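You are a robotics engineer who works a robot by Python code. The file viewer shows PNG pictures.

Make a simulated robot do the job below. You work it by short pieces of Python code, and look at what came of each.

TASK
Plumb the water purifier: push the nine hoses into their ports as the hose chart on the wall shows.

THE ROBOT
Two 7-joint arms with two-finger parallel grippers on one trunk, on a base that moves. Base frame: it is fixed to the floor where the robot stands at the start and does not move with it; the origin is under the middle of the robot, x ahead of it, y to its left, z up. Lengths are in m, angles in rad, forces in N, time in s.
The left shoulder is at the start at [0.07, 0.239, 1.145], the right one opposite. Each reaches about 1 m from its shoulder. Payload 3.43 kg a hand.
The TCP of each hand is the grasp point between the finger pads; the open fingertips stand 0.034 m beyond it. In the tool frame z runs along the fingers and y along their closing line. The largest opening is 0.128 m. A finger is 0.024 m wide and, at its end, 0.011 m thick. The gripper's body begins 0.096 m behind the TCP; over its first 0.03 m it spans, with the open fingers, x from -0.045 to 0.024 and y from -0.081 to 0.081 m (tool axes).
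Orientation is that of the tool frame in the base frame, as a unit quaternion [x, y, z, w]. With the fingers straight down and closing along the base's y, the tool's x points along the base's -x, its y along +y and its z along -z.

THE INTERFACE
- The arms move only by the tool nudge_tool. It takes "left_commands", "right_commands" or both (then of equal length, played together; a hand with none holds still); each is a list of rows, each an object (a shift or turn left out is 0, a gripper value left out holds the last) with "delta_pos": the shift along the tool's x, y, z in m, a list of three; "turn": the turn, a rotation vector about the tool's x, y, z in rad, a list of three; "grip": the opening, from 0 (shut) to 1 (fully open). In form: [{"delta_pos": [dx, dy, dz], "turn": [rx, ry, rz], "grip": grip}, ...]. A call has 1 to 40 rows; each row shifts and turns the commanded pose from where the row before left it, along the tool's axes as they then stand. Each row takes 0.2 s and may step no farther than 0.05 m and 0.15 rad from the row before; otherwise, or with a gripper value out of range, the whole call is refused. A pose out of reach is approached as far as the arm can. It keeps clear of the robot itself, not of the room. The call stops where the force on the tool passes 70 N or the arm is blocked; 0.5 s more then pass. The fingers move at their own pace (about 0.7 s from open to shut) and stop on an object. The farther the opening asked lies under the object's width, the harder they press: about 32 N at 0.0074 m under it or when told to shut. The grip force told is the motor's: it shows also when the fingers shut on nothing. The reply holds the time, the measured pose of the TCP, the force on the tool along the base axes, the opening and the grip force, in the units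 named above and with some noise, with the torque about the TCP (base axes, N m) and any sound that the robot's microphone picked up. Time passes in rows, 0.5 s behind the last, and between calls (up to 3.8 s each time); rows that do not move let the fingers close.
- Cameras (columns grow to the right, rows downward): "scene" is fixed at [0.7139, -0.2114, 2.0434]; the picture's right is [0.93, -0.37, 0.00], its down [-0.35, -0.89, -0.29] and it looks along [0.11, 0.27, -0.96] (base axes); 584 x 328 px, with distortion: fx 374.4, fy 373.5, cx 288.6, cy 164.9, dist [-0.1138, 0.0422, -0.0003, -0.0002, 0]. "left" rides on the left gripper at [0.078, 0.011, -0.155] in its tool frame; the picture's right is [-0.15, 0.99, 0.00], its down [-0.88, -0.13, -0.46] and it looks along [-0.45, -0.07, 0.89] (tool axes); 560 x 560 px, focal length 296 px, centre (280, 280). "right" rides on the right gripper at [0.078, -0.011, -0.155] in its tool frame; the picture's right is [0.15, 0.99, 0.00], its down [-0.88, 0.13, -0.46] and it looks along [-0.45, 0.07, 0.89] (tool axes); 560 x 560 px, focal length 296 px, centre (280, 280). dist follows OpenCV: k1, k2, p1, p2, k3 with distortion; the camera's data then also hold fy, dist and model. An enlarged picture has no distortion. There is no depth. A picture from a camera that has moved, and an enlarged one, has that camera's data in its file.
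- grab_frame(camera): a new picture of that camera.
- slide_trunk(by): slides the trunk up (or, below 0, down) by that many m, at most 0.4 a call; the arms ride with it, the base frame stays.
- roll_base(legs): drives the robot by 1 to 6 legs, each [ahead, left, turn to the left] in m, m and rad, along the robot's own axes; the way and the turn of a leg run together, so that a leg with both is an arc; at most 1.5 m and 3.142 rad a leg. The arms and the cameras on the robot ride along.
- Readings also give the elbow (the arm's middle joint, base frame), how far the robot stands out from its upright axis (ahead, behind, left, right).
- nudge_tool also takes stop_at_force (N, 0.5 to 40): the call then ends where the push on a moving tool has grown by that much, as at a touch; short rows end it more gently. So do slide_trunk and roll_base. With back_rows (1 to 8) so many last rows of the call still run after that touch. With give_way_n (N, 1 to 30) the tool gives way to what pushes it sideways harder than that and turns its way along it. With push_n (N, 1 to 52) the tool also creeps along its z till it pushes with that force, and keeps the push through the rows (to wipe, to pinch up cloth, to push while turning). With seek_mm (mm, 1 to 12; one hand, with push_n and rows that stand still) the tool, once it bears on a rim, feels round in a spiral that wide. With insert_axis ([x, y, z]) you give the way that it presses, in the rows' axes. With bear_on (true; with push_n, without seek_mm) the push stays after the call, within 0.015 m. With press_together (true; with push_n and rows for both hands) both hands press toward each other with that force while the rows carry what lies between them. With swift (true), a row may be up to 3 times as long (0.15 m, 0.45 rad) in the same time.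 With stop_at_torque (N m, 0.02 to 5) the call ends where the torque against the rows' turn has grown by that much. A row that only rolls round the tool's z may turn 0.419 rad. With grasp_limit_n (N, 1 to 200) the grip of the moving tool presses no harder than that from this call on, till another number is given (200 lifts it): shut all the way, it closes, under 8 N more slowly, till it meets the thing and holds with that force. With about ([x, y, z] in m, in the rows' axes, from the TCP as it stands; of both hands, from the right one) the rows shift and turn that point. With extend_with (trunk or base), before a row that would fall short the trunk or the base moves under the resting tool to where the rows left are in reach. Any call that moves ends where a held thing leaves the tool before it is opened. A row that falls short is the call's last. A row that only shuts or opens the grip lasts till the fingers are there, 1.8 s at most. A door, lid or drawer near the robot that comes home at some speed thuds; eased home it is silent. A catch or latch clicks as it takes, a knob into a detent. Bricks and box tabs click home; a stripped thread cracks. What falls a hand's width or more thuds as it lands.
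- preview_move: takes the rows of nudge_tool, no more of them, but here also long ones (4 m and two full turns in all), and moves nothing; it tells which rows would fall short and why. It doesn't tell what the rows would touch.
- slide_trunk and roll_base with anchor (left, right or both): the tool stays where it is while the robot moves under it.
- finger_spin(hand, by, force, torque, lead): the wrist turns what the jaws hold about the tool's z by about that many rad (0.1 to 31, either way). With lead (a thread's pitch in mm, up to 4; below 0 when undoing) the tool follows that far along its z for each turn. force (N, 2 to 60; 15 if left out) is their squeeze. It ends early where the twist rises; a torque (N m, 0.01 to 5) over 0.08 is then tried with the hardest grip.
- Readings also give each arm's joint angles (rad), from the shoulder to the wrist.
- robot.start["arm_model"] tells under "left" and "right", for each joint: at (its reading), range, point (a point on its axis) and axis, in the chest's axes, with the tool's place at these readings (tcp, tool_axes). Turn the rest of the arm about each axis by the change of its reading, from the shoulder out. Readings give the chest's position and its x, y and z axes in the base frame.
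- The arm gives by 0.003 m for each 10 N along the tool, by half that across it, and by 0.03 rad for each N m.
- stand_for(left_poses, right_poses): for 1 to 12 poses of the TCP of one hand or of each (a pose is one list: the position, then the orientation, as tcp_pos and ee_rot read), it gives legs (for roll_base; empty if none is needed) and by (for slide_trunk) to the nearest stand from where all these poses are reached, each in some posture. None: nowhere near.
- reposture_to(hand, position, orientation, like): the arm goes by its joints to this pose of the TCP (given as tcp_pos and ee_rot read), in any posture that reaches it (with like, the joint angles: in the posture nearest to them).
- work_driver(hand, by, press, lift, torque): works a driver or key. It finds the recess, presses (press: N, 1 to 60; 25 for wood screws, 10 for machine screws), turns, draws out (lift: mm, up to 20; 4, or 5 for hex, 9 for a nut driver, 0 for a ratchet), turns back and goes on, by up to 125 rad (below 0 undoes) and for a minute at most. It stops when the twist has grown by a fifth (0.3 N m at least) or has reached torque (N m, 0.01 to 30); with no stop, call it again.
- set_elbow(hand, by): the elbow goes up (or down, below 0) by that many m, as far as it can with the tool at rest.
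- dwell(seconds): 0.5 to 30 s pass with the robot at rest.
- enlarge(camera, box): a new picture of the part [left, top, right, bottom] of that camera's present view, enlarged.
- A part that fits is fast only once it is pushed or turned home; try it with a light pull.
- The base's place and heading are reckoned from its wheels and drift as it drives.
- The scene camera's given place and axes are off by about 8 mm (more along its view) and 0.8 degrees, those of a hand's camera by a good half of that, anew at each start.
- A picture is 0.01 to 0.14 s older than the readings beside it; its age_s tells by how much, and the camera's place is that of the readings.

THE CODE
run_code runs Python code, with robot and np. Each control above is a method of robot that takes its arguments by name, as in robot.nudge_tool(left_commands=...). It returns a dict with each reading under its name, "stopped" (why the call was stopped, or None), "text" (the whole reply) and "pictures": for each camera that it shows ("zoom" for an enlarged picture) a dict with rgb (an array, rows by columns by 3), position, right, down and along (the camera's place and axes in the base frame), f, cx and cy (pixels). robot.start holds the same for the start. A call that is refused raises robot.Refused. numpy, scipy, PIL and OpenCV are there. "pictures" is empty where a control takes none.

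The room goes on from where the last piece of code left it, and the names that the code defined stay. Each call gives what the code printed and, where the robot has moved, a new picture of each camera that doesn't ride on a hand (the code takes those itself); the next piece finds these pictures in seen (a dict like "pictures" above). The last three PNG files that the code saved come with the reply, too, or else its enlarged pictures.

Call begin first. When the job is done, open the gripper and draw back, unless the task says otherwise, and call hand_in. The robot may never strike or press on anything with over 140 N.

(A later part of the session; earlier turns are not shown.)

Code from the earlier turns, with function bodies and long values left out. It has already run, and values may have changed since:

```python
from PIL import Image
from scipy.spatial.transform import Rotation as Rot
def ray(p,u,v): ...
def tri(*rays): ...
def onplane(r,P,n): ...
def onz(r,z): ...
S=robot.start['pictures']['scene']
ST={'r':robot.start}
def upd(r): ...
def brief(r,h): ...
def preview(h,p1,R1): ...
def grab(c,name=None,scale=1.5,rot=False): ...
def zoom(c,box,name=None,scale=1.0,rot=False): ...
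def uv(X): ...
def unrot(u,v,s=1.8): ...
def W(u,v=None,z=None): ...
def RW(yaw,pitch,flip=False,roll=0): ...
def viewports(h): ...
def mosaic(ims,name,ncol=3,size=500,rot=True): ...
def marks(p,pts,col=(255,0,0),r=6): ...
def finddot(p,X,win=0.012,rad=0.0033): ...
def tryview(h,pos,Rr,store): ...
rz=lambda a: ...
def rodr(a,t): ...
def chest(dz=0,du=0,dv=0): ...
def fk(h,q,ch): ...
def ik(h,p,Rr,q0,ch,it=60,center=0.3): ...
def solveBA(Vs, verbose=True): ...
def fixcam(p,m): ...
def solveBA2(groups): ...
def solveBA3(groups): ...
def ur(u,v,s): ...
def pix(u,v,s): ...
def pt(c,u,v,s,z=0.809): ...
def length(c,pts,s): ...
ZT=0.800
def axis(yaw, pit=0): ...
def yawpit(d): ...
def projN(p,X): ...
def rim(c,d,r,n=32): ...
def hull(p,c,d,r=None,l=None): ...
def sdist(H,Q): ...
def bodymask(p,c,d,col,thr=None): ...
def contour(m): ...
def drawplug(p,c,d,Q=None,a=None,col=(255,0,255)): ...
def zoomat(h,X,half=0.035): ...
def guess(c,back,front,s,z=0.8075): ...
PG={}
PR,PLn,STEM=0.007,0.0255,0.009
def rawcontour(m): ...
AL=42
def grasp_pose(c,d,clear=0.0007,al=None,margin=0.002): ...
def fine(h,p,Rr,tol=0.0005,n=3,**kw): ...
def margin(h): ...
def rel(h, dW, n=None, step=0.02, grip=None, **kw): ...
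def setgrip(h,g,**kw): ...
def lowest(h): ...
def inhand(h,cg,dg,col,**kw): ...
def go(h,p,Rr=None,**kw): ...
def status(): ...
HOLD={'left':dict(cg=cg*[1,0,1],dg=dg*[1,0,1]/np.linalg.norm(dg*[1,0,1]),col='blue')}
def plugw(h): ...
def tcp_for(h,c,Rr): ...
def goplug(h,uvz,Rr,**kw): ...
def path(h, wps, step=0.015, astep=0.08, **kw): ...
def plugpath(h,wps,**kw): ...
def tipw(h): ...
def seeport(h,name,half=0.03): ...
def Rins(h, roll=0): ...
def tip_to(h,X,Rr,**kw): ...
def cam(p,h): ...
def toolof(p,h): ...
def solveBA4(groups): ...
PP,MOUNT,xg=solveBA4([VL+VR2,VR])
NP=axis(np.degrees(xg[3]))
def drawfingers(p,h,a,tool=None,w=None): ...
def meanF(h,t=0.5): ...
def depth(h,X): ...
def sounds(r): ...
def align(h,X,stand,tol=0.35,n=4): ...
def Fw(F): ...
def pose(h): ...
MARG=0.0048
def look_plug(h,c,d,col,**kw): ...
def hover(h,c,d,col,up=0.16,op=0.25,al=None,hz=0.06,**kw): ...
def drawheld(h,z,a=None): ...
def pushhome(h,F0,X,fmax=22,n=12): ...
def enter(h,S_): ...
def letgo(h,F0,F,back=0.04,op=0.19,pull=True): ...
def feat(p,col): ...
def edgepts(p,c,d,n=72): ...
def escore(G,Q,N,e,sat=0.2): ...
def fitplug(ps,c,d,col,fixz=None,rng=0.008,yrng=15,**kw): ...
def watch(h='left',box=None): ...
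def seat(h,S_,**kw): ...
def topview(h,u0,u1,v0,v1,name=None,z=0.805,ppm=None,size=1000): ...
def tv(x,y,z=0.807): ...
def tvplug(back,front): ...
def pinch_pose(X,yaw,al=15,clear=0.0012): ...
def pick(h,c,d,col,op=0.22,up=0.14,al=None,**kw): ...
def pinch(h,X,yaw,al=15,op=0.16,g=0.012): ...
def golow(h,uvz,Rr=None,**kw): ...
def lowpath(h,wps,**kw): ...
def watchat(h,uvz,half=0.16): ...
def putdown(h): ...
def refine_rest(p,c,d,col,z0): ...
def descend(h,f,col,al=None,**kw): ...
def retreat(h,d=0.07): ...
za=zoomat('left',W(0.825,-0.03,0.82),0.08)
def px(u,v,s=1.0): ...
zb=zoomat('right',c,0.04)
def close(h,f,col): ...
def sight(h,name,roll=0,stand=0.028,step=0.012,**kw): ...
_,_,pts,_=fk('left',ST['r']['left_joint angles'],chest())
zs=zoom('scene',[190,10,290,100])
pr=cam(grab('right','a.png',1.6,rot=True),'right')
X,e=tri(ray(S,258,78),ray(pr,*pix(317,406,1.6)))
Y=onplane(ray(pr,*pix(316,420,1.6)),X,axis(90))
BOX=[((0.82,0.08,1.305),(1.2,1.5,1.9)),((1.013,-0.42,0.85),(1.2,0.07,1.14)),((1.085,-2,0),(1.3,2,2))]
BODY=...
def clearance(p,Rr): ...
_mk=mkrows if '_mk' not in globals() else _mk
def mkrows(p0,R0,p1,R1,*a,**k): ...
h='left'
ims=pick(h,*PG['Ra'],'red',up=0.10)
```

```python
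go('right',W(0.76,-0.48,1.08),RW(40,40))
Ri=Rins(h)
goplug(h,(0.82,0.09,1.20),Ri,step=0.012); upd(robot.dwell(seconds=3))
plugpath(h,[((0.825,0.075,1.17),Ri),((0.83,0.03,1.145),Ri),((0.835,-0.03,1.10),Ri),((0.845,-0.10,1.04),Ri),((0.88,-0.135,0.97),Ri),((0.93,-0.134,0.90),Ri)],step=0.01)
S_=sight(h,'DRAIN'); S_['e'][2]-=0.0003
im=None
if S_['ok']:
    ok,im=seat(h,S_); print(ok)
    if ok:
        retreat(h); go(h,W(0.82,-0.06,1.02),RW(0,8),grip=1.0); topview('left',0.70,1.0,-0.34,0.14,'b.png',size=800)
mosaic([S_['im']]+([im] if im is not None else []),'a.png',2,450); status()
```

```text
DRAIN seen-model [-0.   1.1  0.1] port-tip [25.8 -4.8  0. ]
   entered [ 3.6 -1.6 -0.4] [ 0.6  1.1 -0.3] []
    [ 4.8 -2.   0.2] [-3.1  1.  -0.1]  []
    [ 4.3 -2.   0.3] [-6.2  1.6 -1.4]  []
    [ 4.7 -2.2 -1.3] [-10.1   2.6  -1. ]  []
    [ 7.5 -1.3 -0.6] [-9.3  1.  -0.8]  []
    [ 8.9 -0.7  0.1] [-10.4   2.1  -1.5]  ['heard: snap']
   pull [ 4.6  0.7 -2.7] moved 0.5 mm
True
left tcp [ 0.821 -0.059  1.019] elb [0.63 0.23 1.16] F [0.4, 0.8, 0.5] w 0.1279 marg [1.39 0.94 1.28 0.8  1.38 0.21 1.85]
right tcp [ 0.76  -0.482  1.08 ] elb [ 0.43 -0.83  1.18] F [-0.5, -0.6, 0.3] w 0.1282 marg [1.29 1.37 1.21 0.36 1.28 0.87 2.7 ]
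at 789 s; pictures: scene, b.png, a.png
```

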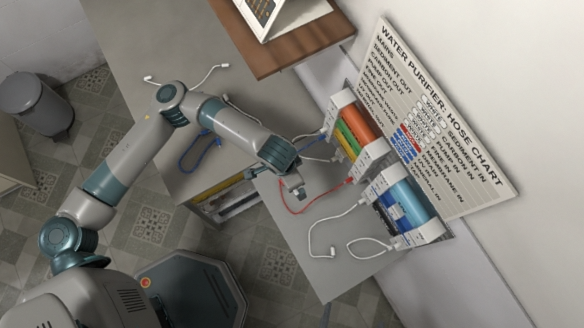

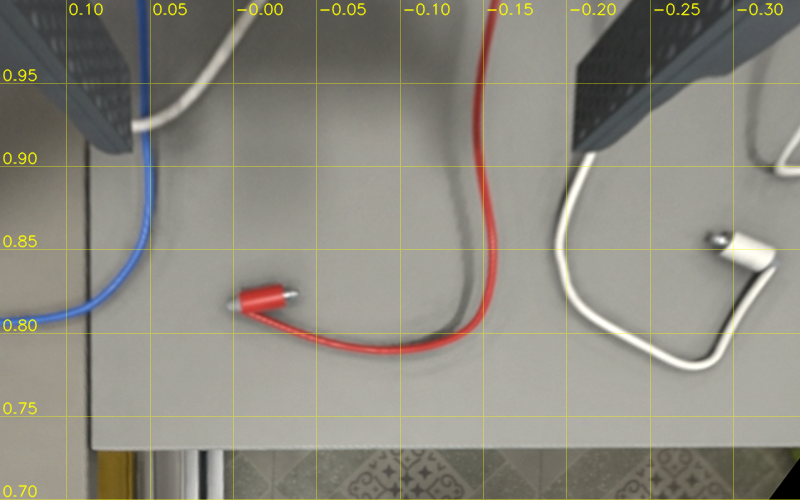

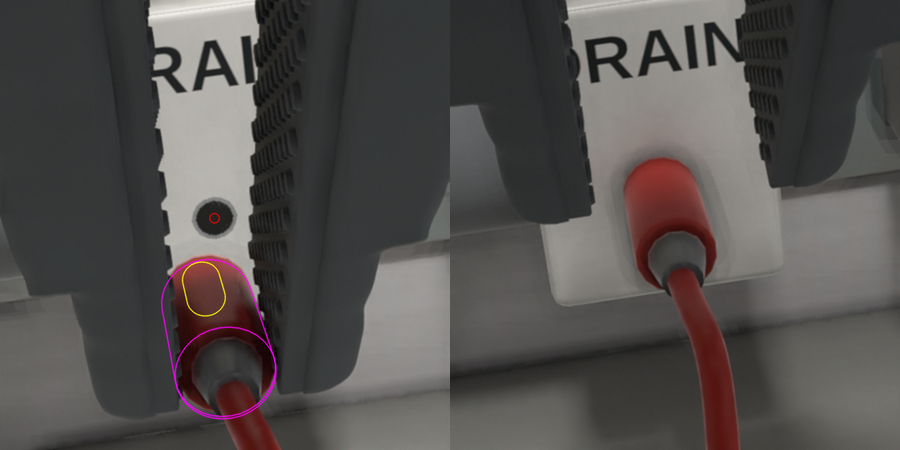

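```python
h='left'
a=pinch(h,tv(340,347,0.803),-102,al=10,op=0.15)
L0=uv(lowest(h)); print(L0)
lowpath(h,[((0.775,-0.085,0.805),RW(-105,10)),((0.765,-0.125,0.803),RW(-112,10))],step=0.006,astep=0.06)
setgrip(h,0.15); rel(h,[0,0,0.06],step=0.012)
go(h,W(0.82,-0.08,1.02),RW(0,8),grip=1.0); topview('left',0.70,1.0,-0.34,0.14,'b.png',size=800);
```

```text
pinch z 0.8005 False
  w 0.0042 32.2
[ 0.7925 -0.0593  0.8005]
at 808 s; pictures: scene, b.png
```

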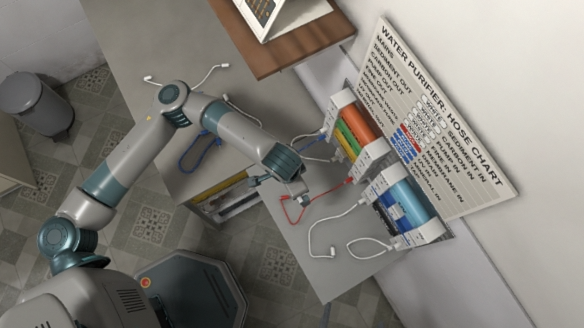

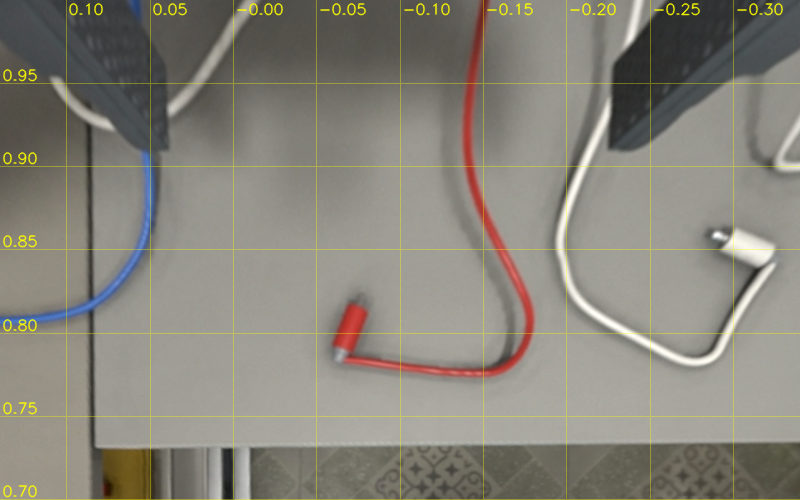

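```python
cr=tvplug((343,346),(358,307)); p,Rr=grasp_pose(*cr,margin=MARG); print(uv(cr[0]),yawpit(cr[1]))
def ikm(h,p,Rr):
    q,err,m,pts=ik(h,p,Rr,ST['r'][h+'_joint angles'],chest(),it=60); return round(err,4),m.round(2)
def portpose(name): Rr=RW(0.4,AL); return PP[name]-NP*0.012-Rr.apply([0.0005,0,0.036]),Rr
for h in ['left','right']:
    print(h,'pick',ikm(h,p,Rr))
    for n in ['WASTE','FINE_IN','SED_OUT','CARB_IN','MEM_IN','FINE_OUT','PURE','UV_IN','UV_OUT','MIN_IN','MIN_OUT']: print('   ',n,ikm(h,*portpose(n)),round(clearance(*portpose(n)),3))
```

```text
[ 0.8036 -0.0703  0.807 ] (np.float64(-21.0375110254218), np.float64(0.0))
left pick (np.float64(0.0), array([1.79, 1.21, 1.04, 0.32, 2.31, 0.82, 1.84]))
    WASTE (np.float64(0.0), array([1.24, 0.4 , 0.94, 1.17, 1.83, 0.68, 1.71])) 0.062
    FINE_IN (np.float64(0.0), array([1.25, 0.77, 0.95, 0.99, 1.84, 0.7 , 1.76])) 0.063
    SED_OUT (np.float64(0.0), array([1.38, 0.78, 0.96, 0.98, 1.97, 0.72, 1.72])) 0.063
    CARB_IN (np.float64(0.0), array([1.36, 0.6 , 0.94, 1.1 , 1.96, 0.7 , 1.67])) 0.063
    MEM_IN (np.float64(0.0), array([1.24, 0.6 , 0.93, 1.11, 1.83, 0.69, 1.71])) 0.063
    FINE_OUT (np.float64(0.0), array([1.32, 1.1 , 1.06, 0.89, 1.83, 0.75, 2.  ])) 0.036
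    PURE (np.float64(0.0), array([1.27, 0.18, 0.97, 0.88, 1.84, 0.69, 1.77])) 0.062
    UV_IN (np.float64(0.0), array([1.15, 0.16, 0.98, 0.81, 1.72, 0.67, 1.85])) 0.071
    UV_OUT (np.float64(0.0), array([1.12, 0.58, 0.93, 1.17, 1.71, 0.67, 1.77])) 0.072
    MIN_IN (np.float64(0.0), array([1.13, 0.76, 0.94, 1.04, 1.72, 0.68, 1.82])) 0.073
    MIN_OUT (np.float64(0.0), array([1.19, 1.08, 1.04, 0.94, 1.71, 0.71, 2.05])) -0.012
right pick (np.float64(0.0), array([1.46, 0.19, 0.67, 1.  , 1.96, 0.33, 0.82]))
    WASTE (np.float64(0.0), array([1.25, 0.82, 0.96, 0.97, 1.84, 0.71, 1.79])) 0.062
    FINE_IN (np.float64(0.0), array([1.24, 0.46, 0.93, 1.24, 1.83, 0.68, 1.71])) 0.063
    SED_OUT (np.float64(0.0), array([1.37, 0.47, 0.95, 1.22, 1.96, 0.7 , 1.67])) 0.063
    CARB_IN (np.float64(0.0), array([1.37, 0.65, 0.95, 1.06, 1.97, 0.71, 1.69])) 0.063
    MEM_IN (np.float64(0.0), array([1.24, 0.64, 0.93, 1.08, 1.83, 0.69, 1.73])) 0.063
    FINE_OUT (np.float64(0.0308), array([1.28, 0.  , 1.01, 0.57, 1.85, 0.74, 1.89])) 0.036
    PURE (np.float64(0.0), array([1.28, 0.99, 1.  , 0.91, 1.83, 0.74, 1.91])) 0.062
    UV_IN (np.float64(0.0), array([1.15, 0.97, 0.98, 0.96, 1.71, 0.71, 1.96])) 0.071
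    UV_OUT (np.float64(0.0), array([1.12, 0.63, 0.93, 1.13, 1.71, 0.68, 1.79])) 0.072
    MIN_IN (np.float64(0.0), array([1.12, 0.45, 0.93, 1.18, 1.7 , 0.67, 1.77])) 0.073
    MIN_OUT (np.float64(0.0764), array([1.17, 0.  , 1.02, 0.45, 1.73, 0.71, 1.99])) -0.012
at 808 s; pictures: none, as the robot has not moved
```

```python
go('right',W(0.72,-0.58,1.08),RW(40,40))
h='left'
ims=pick(h,*cr,'red',op=0.18)
Ri=Rins(h)
plugpath(h,[((0.81,-0.10,0.92),Ri),((0.85,-0.20,1.0),Ri),((0.90,-0.29,1.02),Ri)],step=0.012)
S_=sight(h,'WASTE')
mosaic(ims+[S_['im'],watchat('right',(0.90,-0.24,0.90),0.2)],'a.png',2,500); status()
```

```text
plug [ 0.8012 -0.0696  0.807 ] yaw -22.0 rms 0.77 moved [-2.5  0.3  0. ]
  touch True z 0.8006 shift [ 2.8  0.  -3.6] cg [ 0.3  0.3 35.8] pitch 1.2 score 0.73
  width 0.0128 0.0128 None
   WASTE seen-model [ 0.  -1.1 -0.2] port-tip [28.3 -3.6 -0.5]
left tcp [ 0.942 -0.297  1.045] elb [0.68 0.02 1.16] F [0.3, -0.5, 0.1] w 0.0127 marg [1.37 0.44 1.19 1.14 2.   0.44 1.73]
right tcp [ 0.72  -0.581  1.08 ] elb [ 0.34 -0.86  1.16] F [-0.6, -0.3, 0.0] w 0.1282 marg [1.31 1.14 1.27 0.39 1.11 0.84 2.98]
at 829 s; pictures: scene, a.png
```

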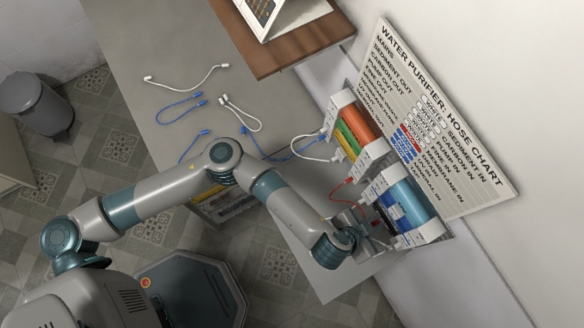

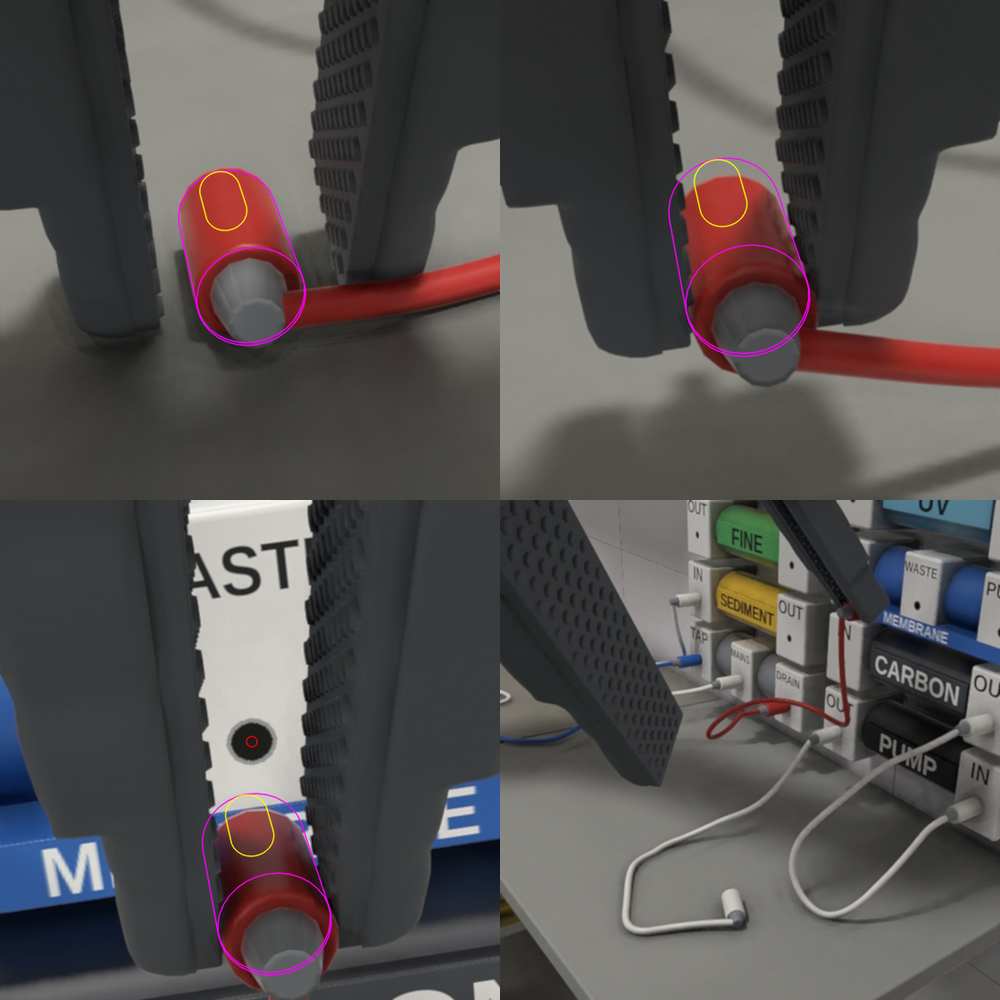

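```python
def touchfit(h,c,d,col,al=None,**kw):
    r=rel(h,[0,0,-0.012],n=16,stop_at_force=3)
    z=zoomat(h,c); pT,RT=z['tool']; zl=(pT+RT.apply([0.012,0,0.034]))[2]
    f=fitplug([z],c,d,col,fixz=zl+PR,**kw); f=refine_rest(z,f['c'],f['d'],col,zl); f['im']=drawplug(z,f['c'],f['d'])
    p,_=grasp_pose(f['c'],f['d'],margin=MARG,al=al); e=p-pT; e[2]=0.0008
    f['shift']=e; f['cg']=RT.inv().apply(f['c']-pT-e); f['dg']=RT.inv().apply(f['d']); f['touch']=bool(r['stopped']) and abs(zl-ZT)<0.003
    print('  touch',f['touch'],'z %.4f'%zl,'shift',(RT.inv().apply(e)*1000).round(1),'cg',(f['cg']*1000).round(1),'pitch %.1f'%yawpit(f['d'])[1],'dy %.2f'%f['dg'][1],'score %.2f'%f['rms']); return f
def settle_grasp(h,f,col,al=None,**kw):
    for i in range(2):
        if not f['touch'] or np.linalg.norm(f['shift'][:2])<0.002: break
        rel(h,[0,0,0.007],n=1); rel(h,f['shift']*[1,1,0],n=1); rel(h,[0,0,-0.003],n=1); f=touchfit(h,f['c'],f['d'],col,al=al,**kw)
    return f
def descend(h,f,col,al=None,**kw):
    p,Rr=grasp_pose(f['c'],f['d'],clear=0.020,margin=MARG,al=al); go(h,p,Rr,step=0.015)
    z=zoomat(h,f['c']); g=fitplug([z],f['c'],f['d'],col,fixz=ZT+PR,**kw)
    p,_=grasp_pose(g['c'],g['d'],clear=0.005,margin=MARG+0.001,al=al); r=rel(h,p-z['tool'][0],step=0.004,stop_at_force=5)
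    return settle_grasp(h,touchfit(h,g['c'],g['d'],col,al=al,**kw),col,al=al,**kw)
HOLD[h]['cg']=HOLD[h]['cg']-0.0046*HOLD[h]['dg']
R_=RW(0,AL)
plugpath(h,[((0.88,-0.27,1.0),R_),((0.83,-0.12,0.92),R_),((0.82,-0.06,0.85),R_),((0.82,-0.06,0.814),R_)],step=0.012)
r=rel(h,[0,0,-0.012],n=14,stop_at_force=3); print(r['stopped'],lowest(h))
c,d=plugw(h); setgrip(h,0.17); rel(h,[0,0,0.004])
f=settle_grasp(h,touchfit(h,c,d,'red',rng=0.006,yrng=15),'red',rng=0.005,yrng=10)
mosaic([f['im']],'a.png',1,500)
```

```text
stopped in row 13 (left hand): the force on the tool changed by as much as was asked; the commanded pose now lies on the row's line, as far along as the tool got [0.8143 0.0537 0.8013]
  touch True z 0.8015 shift [ 3.6 -0.1 -4.3] cg [ 0.3 -0.4 36.1] pitch 0.0 dy -0.02 score 0.72
  touch True z 0.8011 shift [-0.4  0.2 -0.7] cg [ 0.3 -0.4 36.1] pitch 0.0 dy -0.02 score 0.74
at 847 s; pictures: scene, a.png
```

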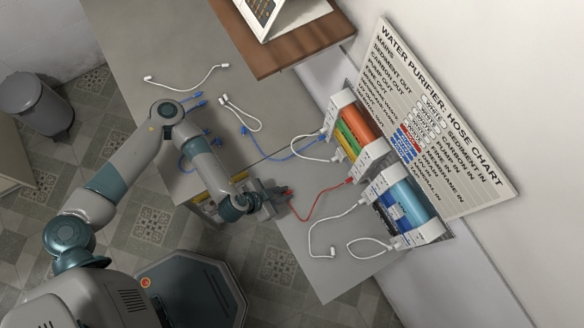

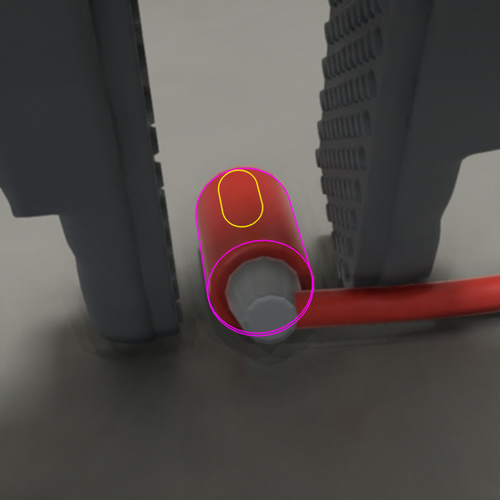

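```python
f['shift'][:2]=0; f['cg']=f['cg']+np.array([-0.0004,0,-0.0003])*0
im=close(h,f,'red')
Ri=Rins(h)
plugpath(h,[((0.82,-0.10,0.92),Ri),((0.85,-0.20,1.0),Ri),((0.90,-0.29,1.02),Ri)],step=0.012)
S_=sight(h,'WASTE')
mosaic([im,S_['im']],'a.png',2,500)
```

```text
width 0.0126 0.0125 None
   WASTE seen-model [ 0.  -0.2  0.8] port-tip [27.6 -2.5  0.3]
at 858 s; pictures: scene, a.png
```

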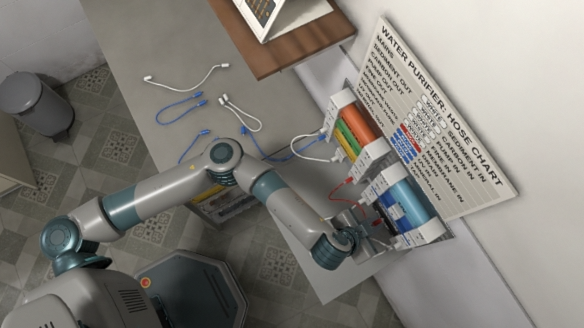

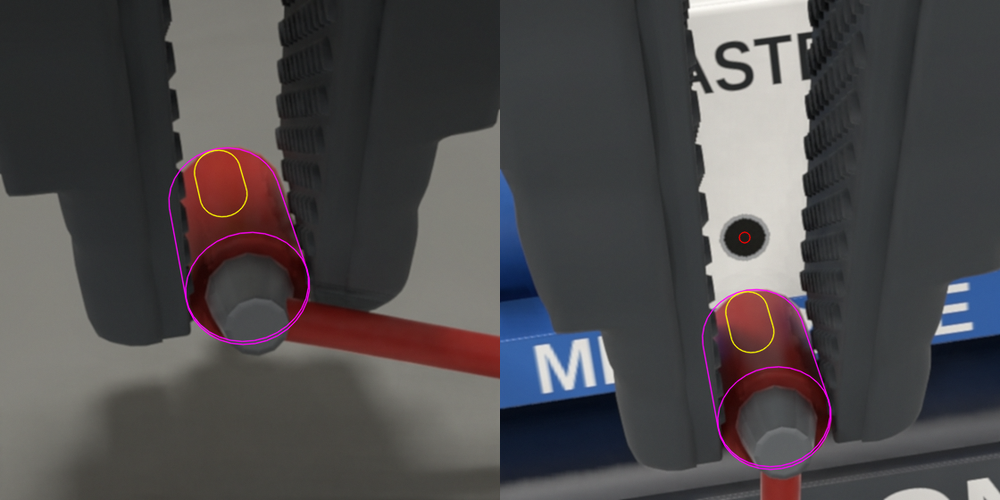

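```python
ok,im=seat(h,S_); print(ok)
if ok:
    retreat(h); go(h,W(0.78,-0.05,1.12),RW(0,35),grip=1.0); b=watchat('left',(0.96,-0.2,0.92),0.25)
    mosaic([im,b],'a.png',2,600)
    go(h,W(0.74,0.32,1.08),RW(0,0)); topview('left',0.56,0.98,0.08,0.60,'b.png',size=900)
```

```text
entered [ 3.8  1.2 -1.4] [-3.1  2.2 -0.4] []
    [ 4.   0.5 -0.9] [-4.5  2.7 -0.8]  []
    [ 4.9 -0.2 -0.8] [-7.1  2.1 -2.4]  []
    [ 5.6  0.4 -1.4] [-10.1   3.8  -2.2]  []
    [ 6.2 -0.1 -0.1] [-11.3   4.2  -2.2]  []
    [ 9.8 -0.7 -0.1] [-8.6  3.2 -3.4]  ['heard: snap']
   pull [ 3.9  0.1 -1.5] moved 0.1 mm
True
at 882 s; pictures: scene, a.png, b.png
```

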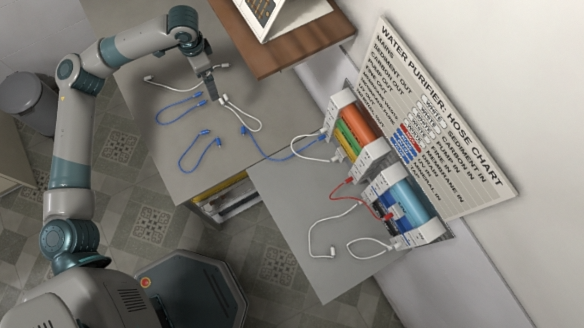

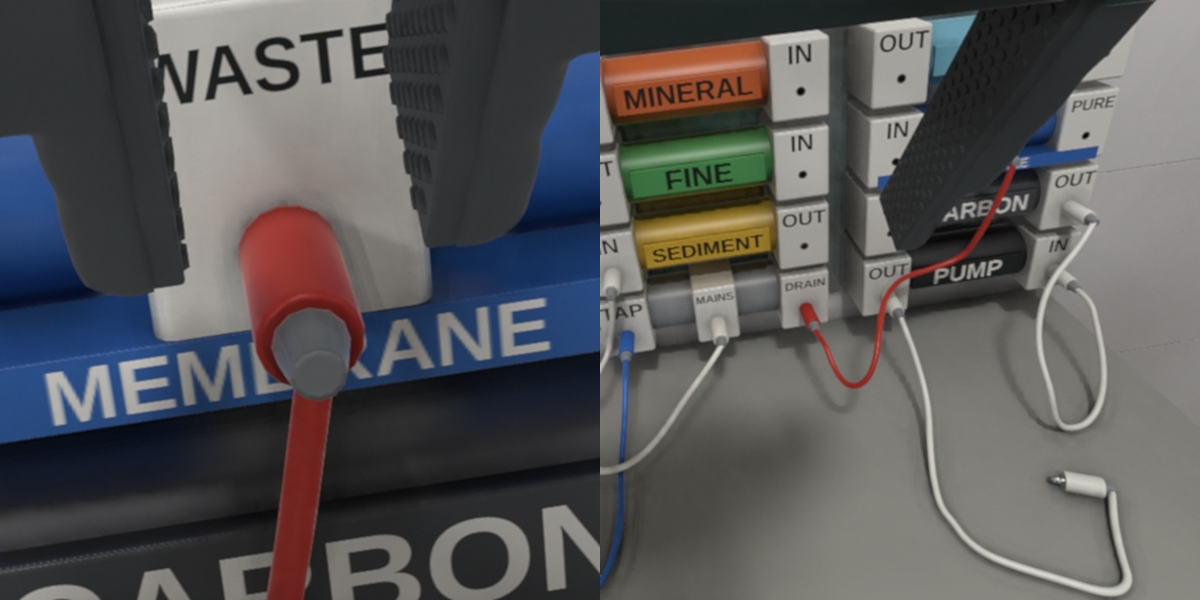

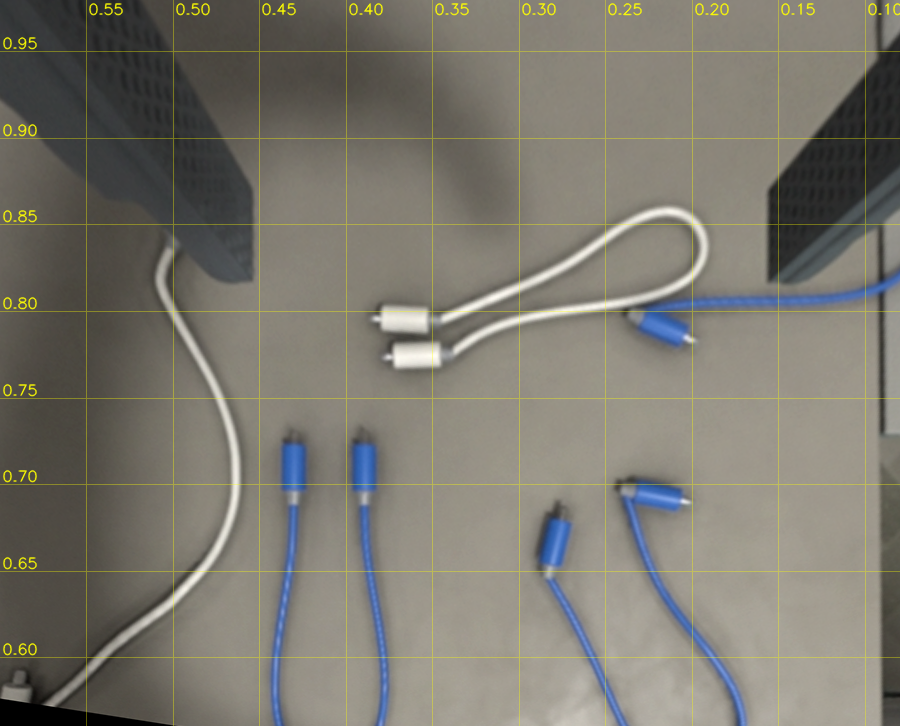

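```python
PG['W5lo']=tvplug((440,355),(394,355));PG['W5up']=tvplug((429,320),(382,318));PG['B1a']=tvplug((550,566),(559,517))
h='left'
ims=pick(h,*PG['W1'],'white',up=0.10)
Ri=Rins(h)
plugpath(h,[((0.78,0.50,0.95),Ri),((0.72,0.50,1.10),Ri),((0.72,0.48,1.22),Ri)],step=0.015)
goplug(h,(0.79,0.12,1.22),Ri,step=0.02); goplug(h,(0.83,0.05,1.20),Ri,step=0.012); upd(robot.dwell(seconds=3))
go('right',W(0.76,-0.42,1.08),RW(45,40)); ims.append(watchat('right',(0.80,-0.0,0.92),0.2))
mosaic(ims,'a.png',3,480); status()
```

```text
plug [0.855 0.491 0.807] yaw -24.2 rms 0.71 moved [-3.   0.4  0. ]
  touch True z 0.8001 shift [-0.3 -0.1 -0.8] cg [ 0.3 -0.1 35.8] pitch 1.1 dy -0.00 score 0.77
  width 0.0127 0.0127 None
left tcp [0.807 0.051 1.226] elb [0.55 0.32 1.23] F [-0.1, -0.3, -0.7] w 0.0127 marg [1.16 1.21 1.46 0.52 1.56 0.22 1.92]
right tcp [ 0.76  -0.419  1.082] elb [ 0.48 -0.81  1.17] F [-0.6, 0.0, -0.1] w 0.1282 marg [1.35 1.47 1.3  0.35 1.31 0.83 2.65]
at 913 s; pictures: scene, a.png
```

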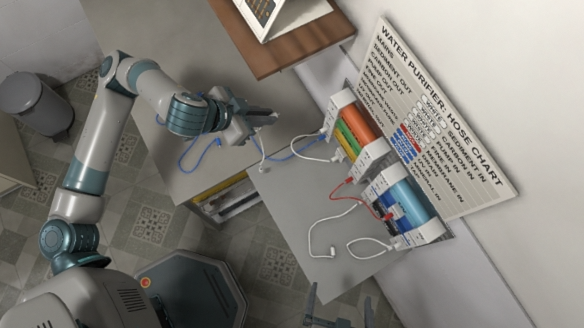

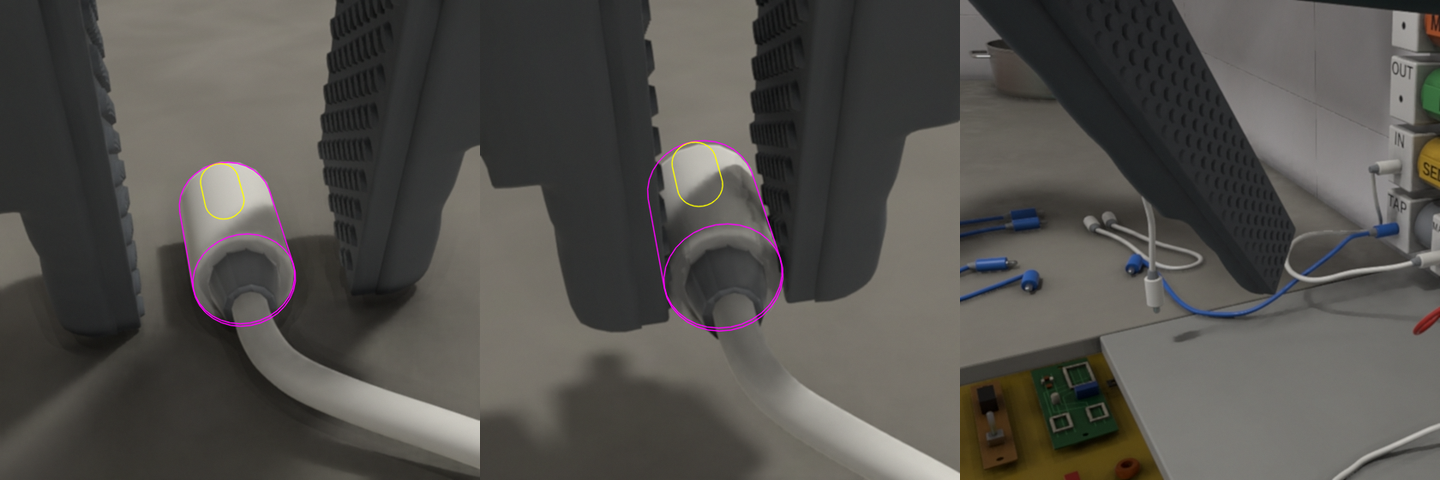

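```python
ims=[]
goplug(h,(0.87,-0.04,1.20),Ri,step=0.012);goplug(h,(0.95,-0.04,1.19),Ri,step=0.01); upd(robot.dwell(seconds=2))
for wp in [[(0.945,-0.04,1.165),(0.88,-0.04,1.15)],[(0.80,-0.04,1.11)],[(0.76,-0.07,1.04),(0.78,-0.125,0.98)],[(0.86,-0.135,0.96),(0.93,-0.134,0.95)]]:
    plugpath(h,[(x,Ri) for x in wp],step=0.01); ims.append(watchat('right',(0.86,-0.06,0.86),0.15))
S_=sight(h,'SED_OUT')
mosaic(ims+[S_['im']],'a.png',3,420)
```

```text
SED_OUT seen-model [-0.   0.4  0.6] port-tip [27.8 -3.7 -0.4]
at 935 s; pictures: scene, a.png
```

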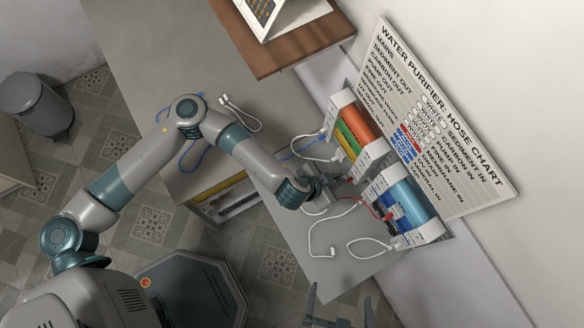

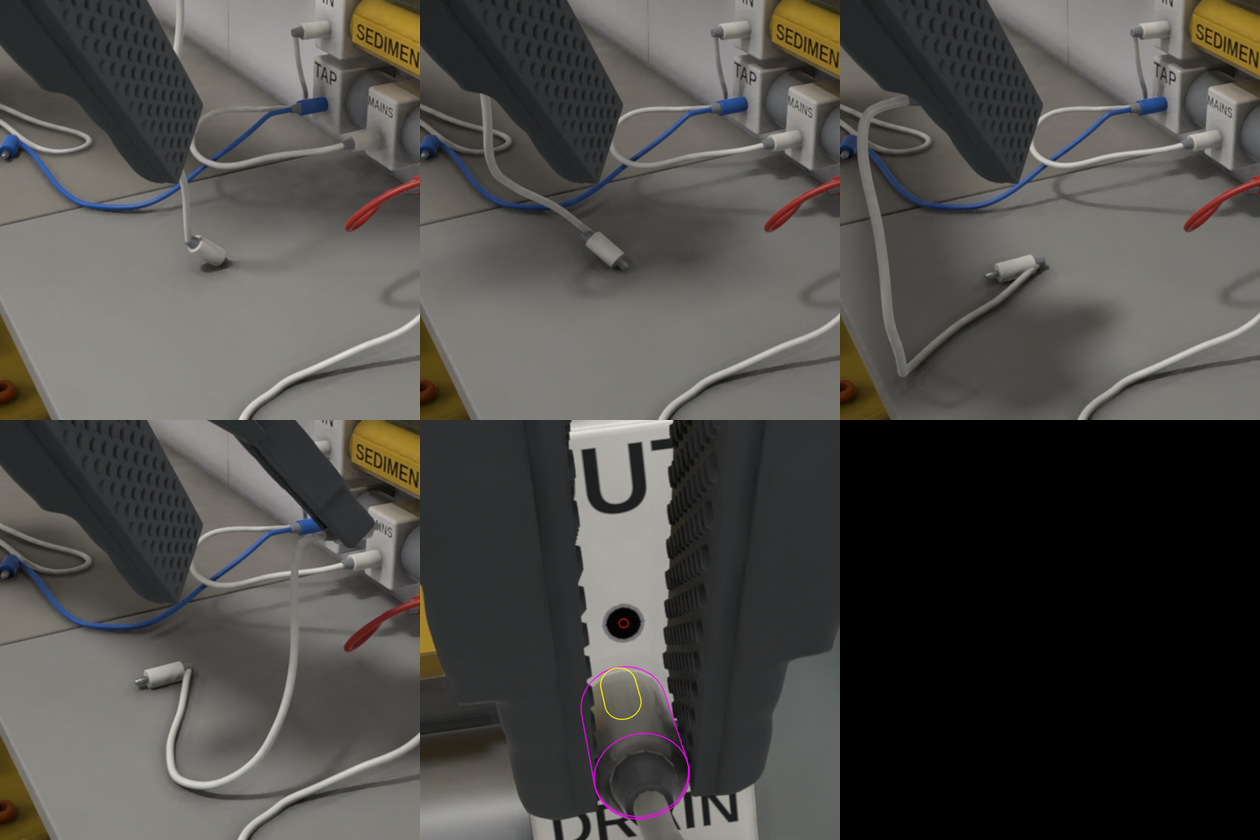

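```python
ok,im=seat(h,S_); print(ok)
if ok:
    retreat(h); go(h,W(0.82,-0.06,1.04),RW(0,8),grip=1.0); topview('left',0.70,1.0,-0.34,0.14,'b.png',size=800)
    mosaic([im,watchat('right',(0.90,-0.10,0.88),0.17)],'a.png',2,450)
```

```text
entered [ 4.2 -0.1 -0.8] [-1.   1.5  1. ] []
    [ 4.2 -0.1 -0.8] [-3.4  1.9 -0.3]  []
    [ 4.4 -0.3 -0.9] [-7.9  1.9  0.9]  []
    [ 5.  -0.7 -0.9] [-10.2   2.1   0.7]  []
    [ 8.3 -0.5 -0.5] [-8.1  1.6  0.7]  ['heard: snap']
   pull [4.1 0.8 0.3] moved 0.1 mm
True
at 953 s; pictures: scene, b.png, a.png
```

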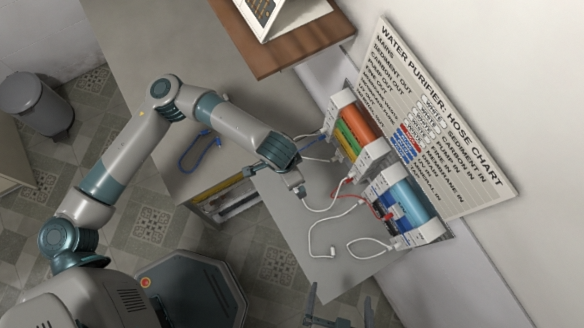

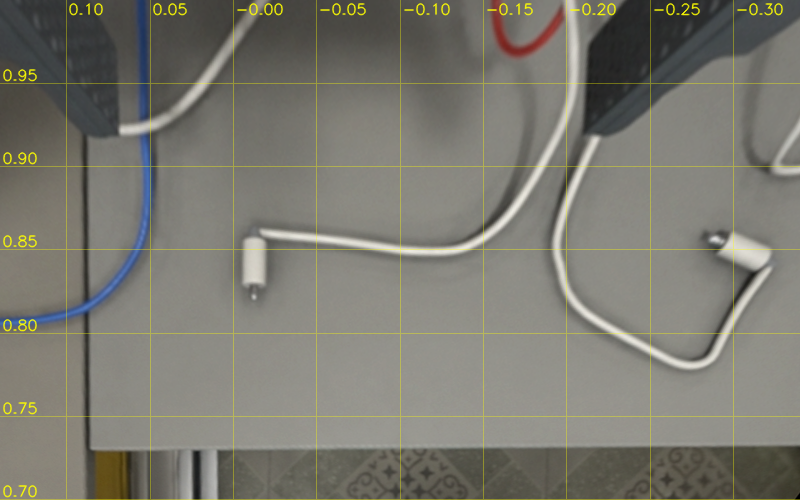

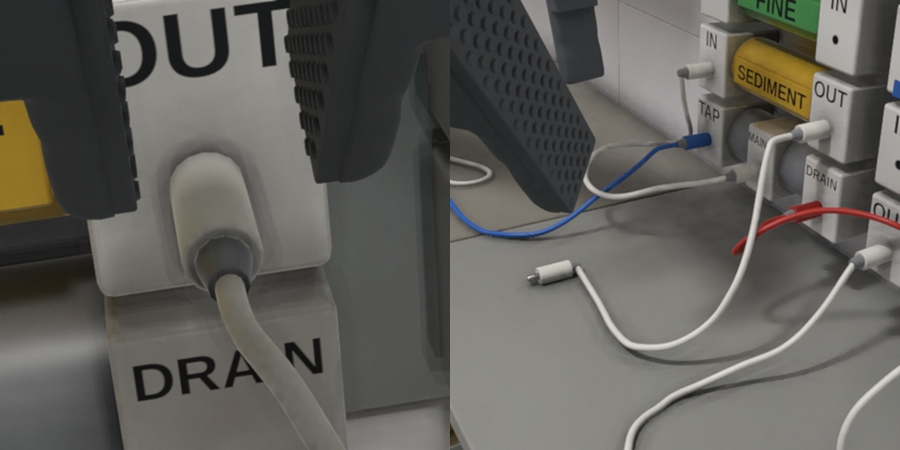

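```python
h='left'
a=pinch(h,tv(325,237,0.805),-97,al=10,op=0.15)
lowpath(h,[((0.82,-0.085,0.805),RW(-100,10)),((0.775,-0.135,0.803),RW(-112,10))],step=0.006,astep=0.06)
setgrip(h,0.15); rel(h,[0,0,0.06],step=0.012)
go(h,W(0.82,-0.08,1.04),RW(0,8),grip=1.0); topview('left',0.70,1.0,-0.34,0.14,'b.png',size=800);
```

```text
pinch z 0.8001 False
  w 0.0039 31.9
at 973 s; pictures: scene, b.png
```

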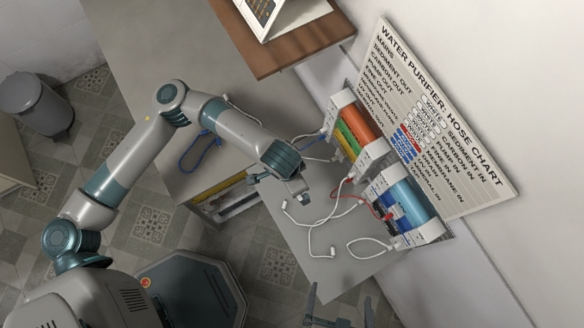

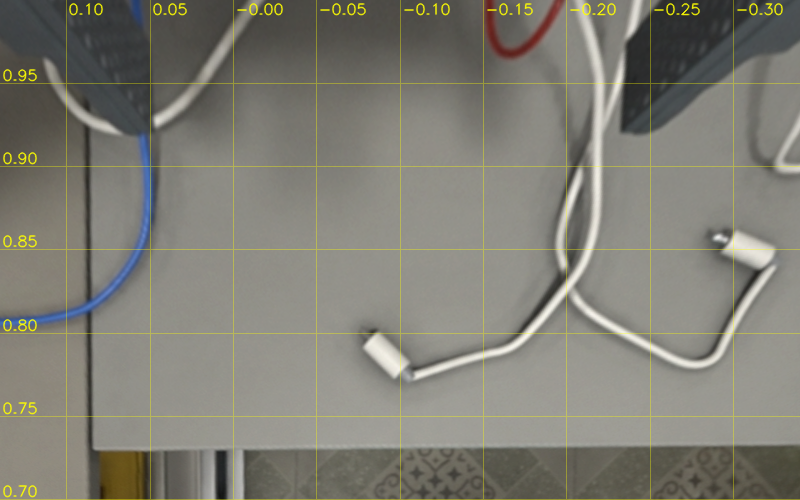

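```python
cw=tvplug((401,371),(369,339)); PG['W4b']=tvplug((768,256),(727,240))
go('left',W(0.76,0.18,1.10),RW(-55,40))
h='right'
ims=pick(h,*cw,'white',op=0.19)
Ri=Rins(h)
plugpath(h,[((0.80,-0.12,0.93),RW(25,AL)),((0.86,-0.215,0.98),Ri),((0.92,-0.217,0.96),Ri)],step=0.012)
S_=sight(h,'CARB_IN')
mosaic(ims+[S_['im'],watchat('left',(0.92,-0.19,0.90),0.17)],'a.png',2,480); status()
```

```text
plug [ 0.7863 -0.0894  0.807 ] yaw 45.3 rms 0.66 moved [-0.5  1.4 -0. ]
  touch True z 0.7999 shift [-0.8 -0.2 -0.3] cg [ 0.2  0.  35.6] pitch 2.4 dy 0.00 score 0.76
  width 0.0124 0.0124 None
   CARB_IN seen-model [ 0.  -0.3 -0.3] port-tip [27.3  3.1 -0.2]
left tcp [0.759 0.181 1.099] elb [0.39 0.44 1.15] F [1.3, -0.6, 1.3] w 0.1279 marg [1.53 1.27 1.54 0.66 0.95 0.68 2.63]
right tcp [ 0.944 -0.218  0.975] elb [ 0.67 -0.53  1.11] F [0.2, 0.8, -0.2] w 0.0123 marg [1.49 0.69 1.16 0.92 2.04 0.51 1.74]
at 997 s; pictures: scene, a.png
```

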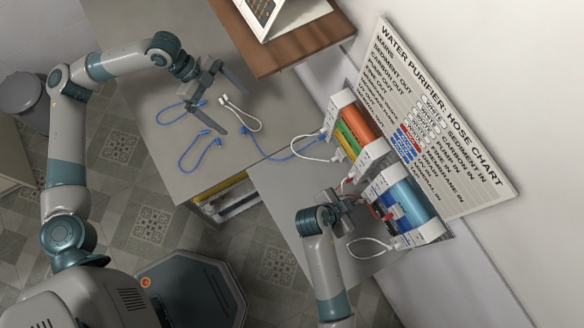

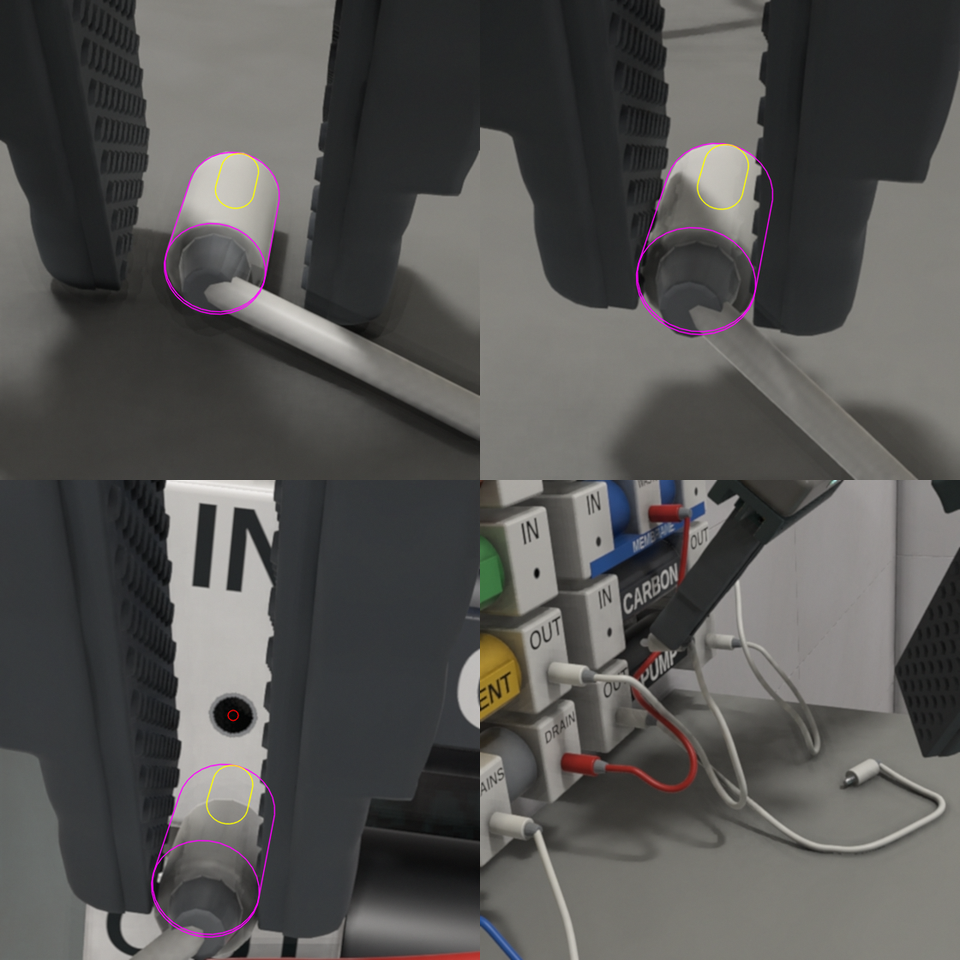

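```python
go('left',W(0.87,0.0,1.06),RW(-75,45))
c,d=plugw('right'); za=zoomat('right',c,0.025); zb=zoomat('left',c,0.03)
mosaic([drawheld('right',za),drawfingers(zb,'right',drawplug(zb,c,d))],'a.png',2,640); print(meanF('right'),ST['r']['right_width'])
```

```text
Traceback (most recent call last):
  File "code93", line 2, in <module>
    go('left',W(0.87,0.0,1.06),RW(-75,45))
    ~~^^^^^^^^^^^^^^^^^^^^^^^^^^^^^^^^^^^^
  File "code31", line 4, in go
    t=preview(h,p,Rr)
  File "code4", line 40, in preview
    r=robot.preview_move(**{h+'_commands':mkrows(p0,R0,np.array(p1,float),R1,0.1,0.2)})
                                          ~~~~~~^^^^^^^^^^^^^^^^^^^^^^^^^^^^^^^^^^^^^
  File "code80", line 17, in mkrows
    if c<0.015 and c<c0-0.001: raise RuntimeError('clearance %.3f at %s'%(c,uv(p0+(p1-p0)*t)))
                               ^^^^^^^^^^^^^^^^^^^^^^^^^^^^^^^^^^^^^^^^^^^^^^^^^^^^^^^^^^^^^^^
RuntimeError: clearance 0.014 at [0.8367 0.0544 1.0717]
at 997 s; pictures: none, as the robot has not moved
```

```python
go('left',W(0.78,0.12,1.03),RW(-60,48)); go('left',W(0.87,0.0,1.02),RW(-72,50))
c,d=plugw('right'); za=zoomat('right',c,0.025); zb=zoomat('left',c,0.03)
mosaic([drawheld('right',za),drawfingers(zb,'right',drawplug(zb,c,d))],'a.png',2,640); print(meanF('right'),ST['r']['right_width'])
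```

```text
[-0.22 -0.03 -0.34] 0.0123
at 1000 s; pictures: scene, a.png
```

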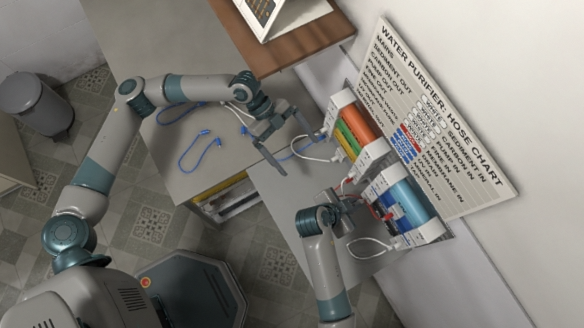

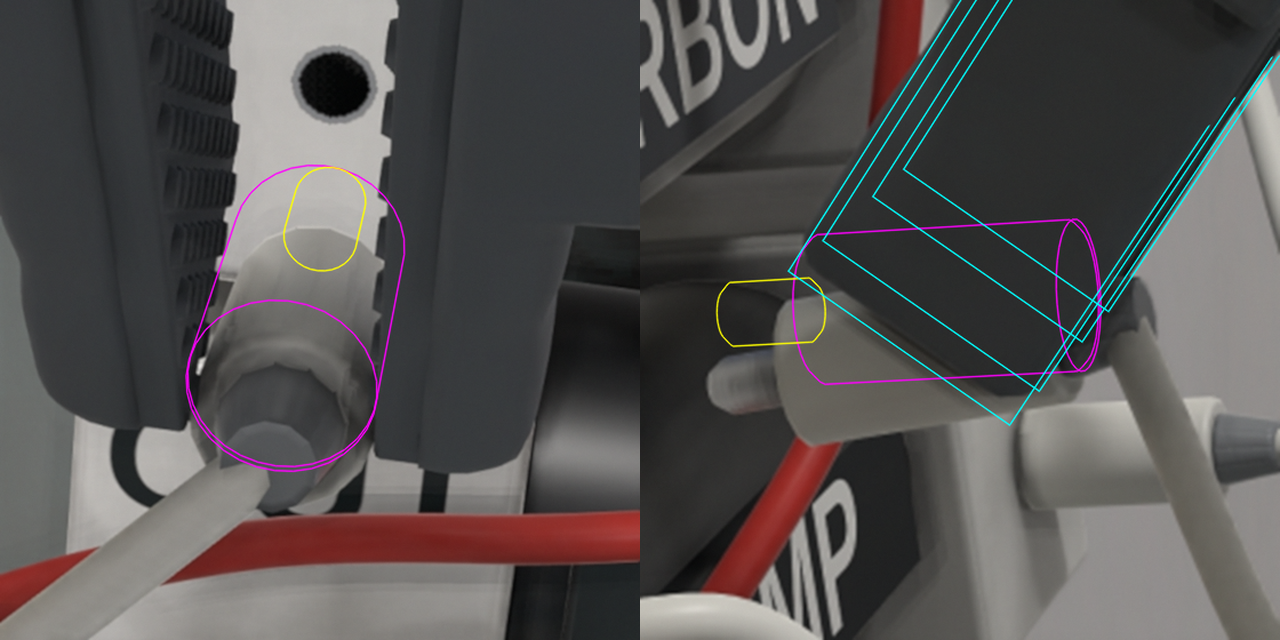

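```python
go('left',W(0.78,0.12,1.04),RW(-60,46))
h='right'; R_=RW(10,AL)
plugpath(h,[((0.90,-0.20,0.97),Rins(h)),((0.82,-0.14,0.92),R_),((0.79,-0.09,0.85),R_),((0.79,-0.09,0.822),R_)],step=0.01)
a=drawheld(h,zoomat(h,plugw(h)[0],0.03))
r=rel(h,[0,0,-0.016],n=18,stop_at_force=2.5); print(r['stopped'],lowest(h))
c,d=plugw(h); setgrip(h,0.18); rel(h,[0,0,0.004])
z=zoomat(h,c,0.04); f=fitplug([z],c,d,'white',fixz=ZT+PR,rng=0.008,yrng=25); print(uv(f['c']),yawpit(f['d']),f['rms'])
mosaic([a,drawplug(z,f['c'],f['d']),watchat('left',(0.86,-0.14,0.86),0.17)],'a.png',3,480)
```

```text
stopped in row 13 (right hand): the force on the tool changed by as much as was asked; the commanded pose now lies on the row's line, as far along as the tool got [0.7839 0.0168 0.8062]
[ 0.7985 -0.0891  0.807 ] (np.float64(5.43087924415084), np.float64(0.0)) 0.7286844253540039
at 1013 s; pictures: scene, a.png
```

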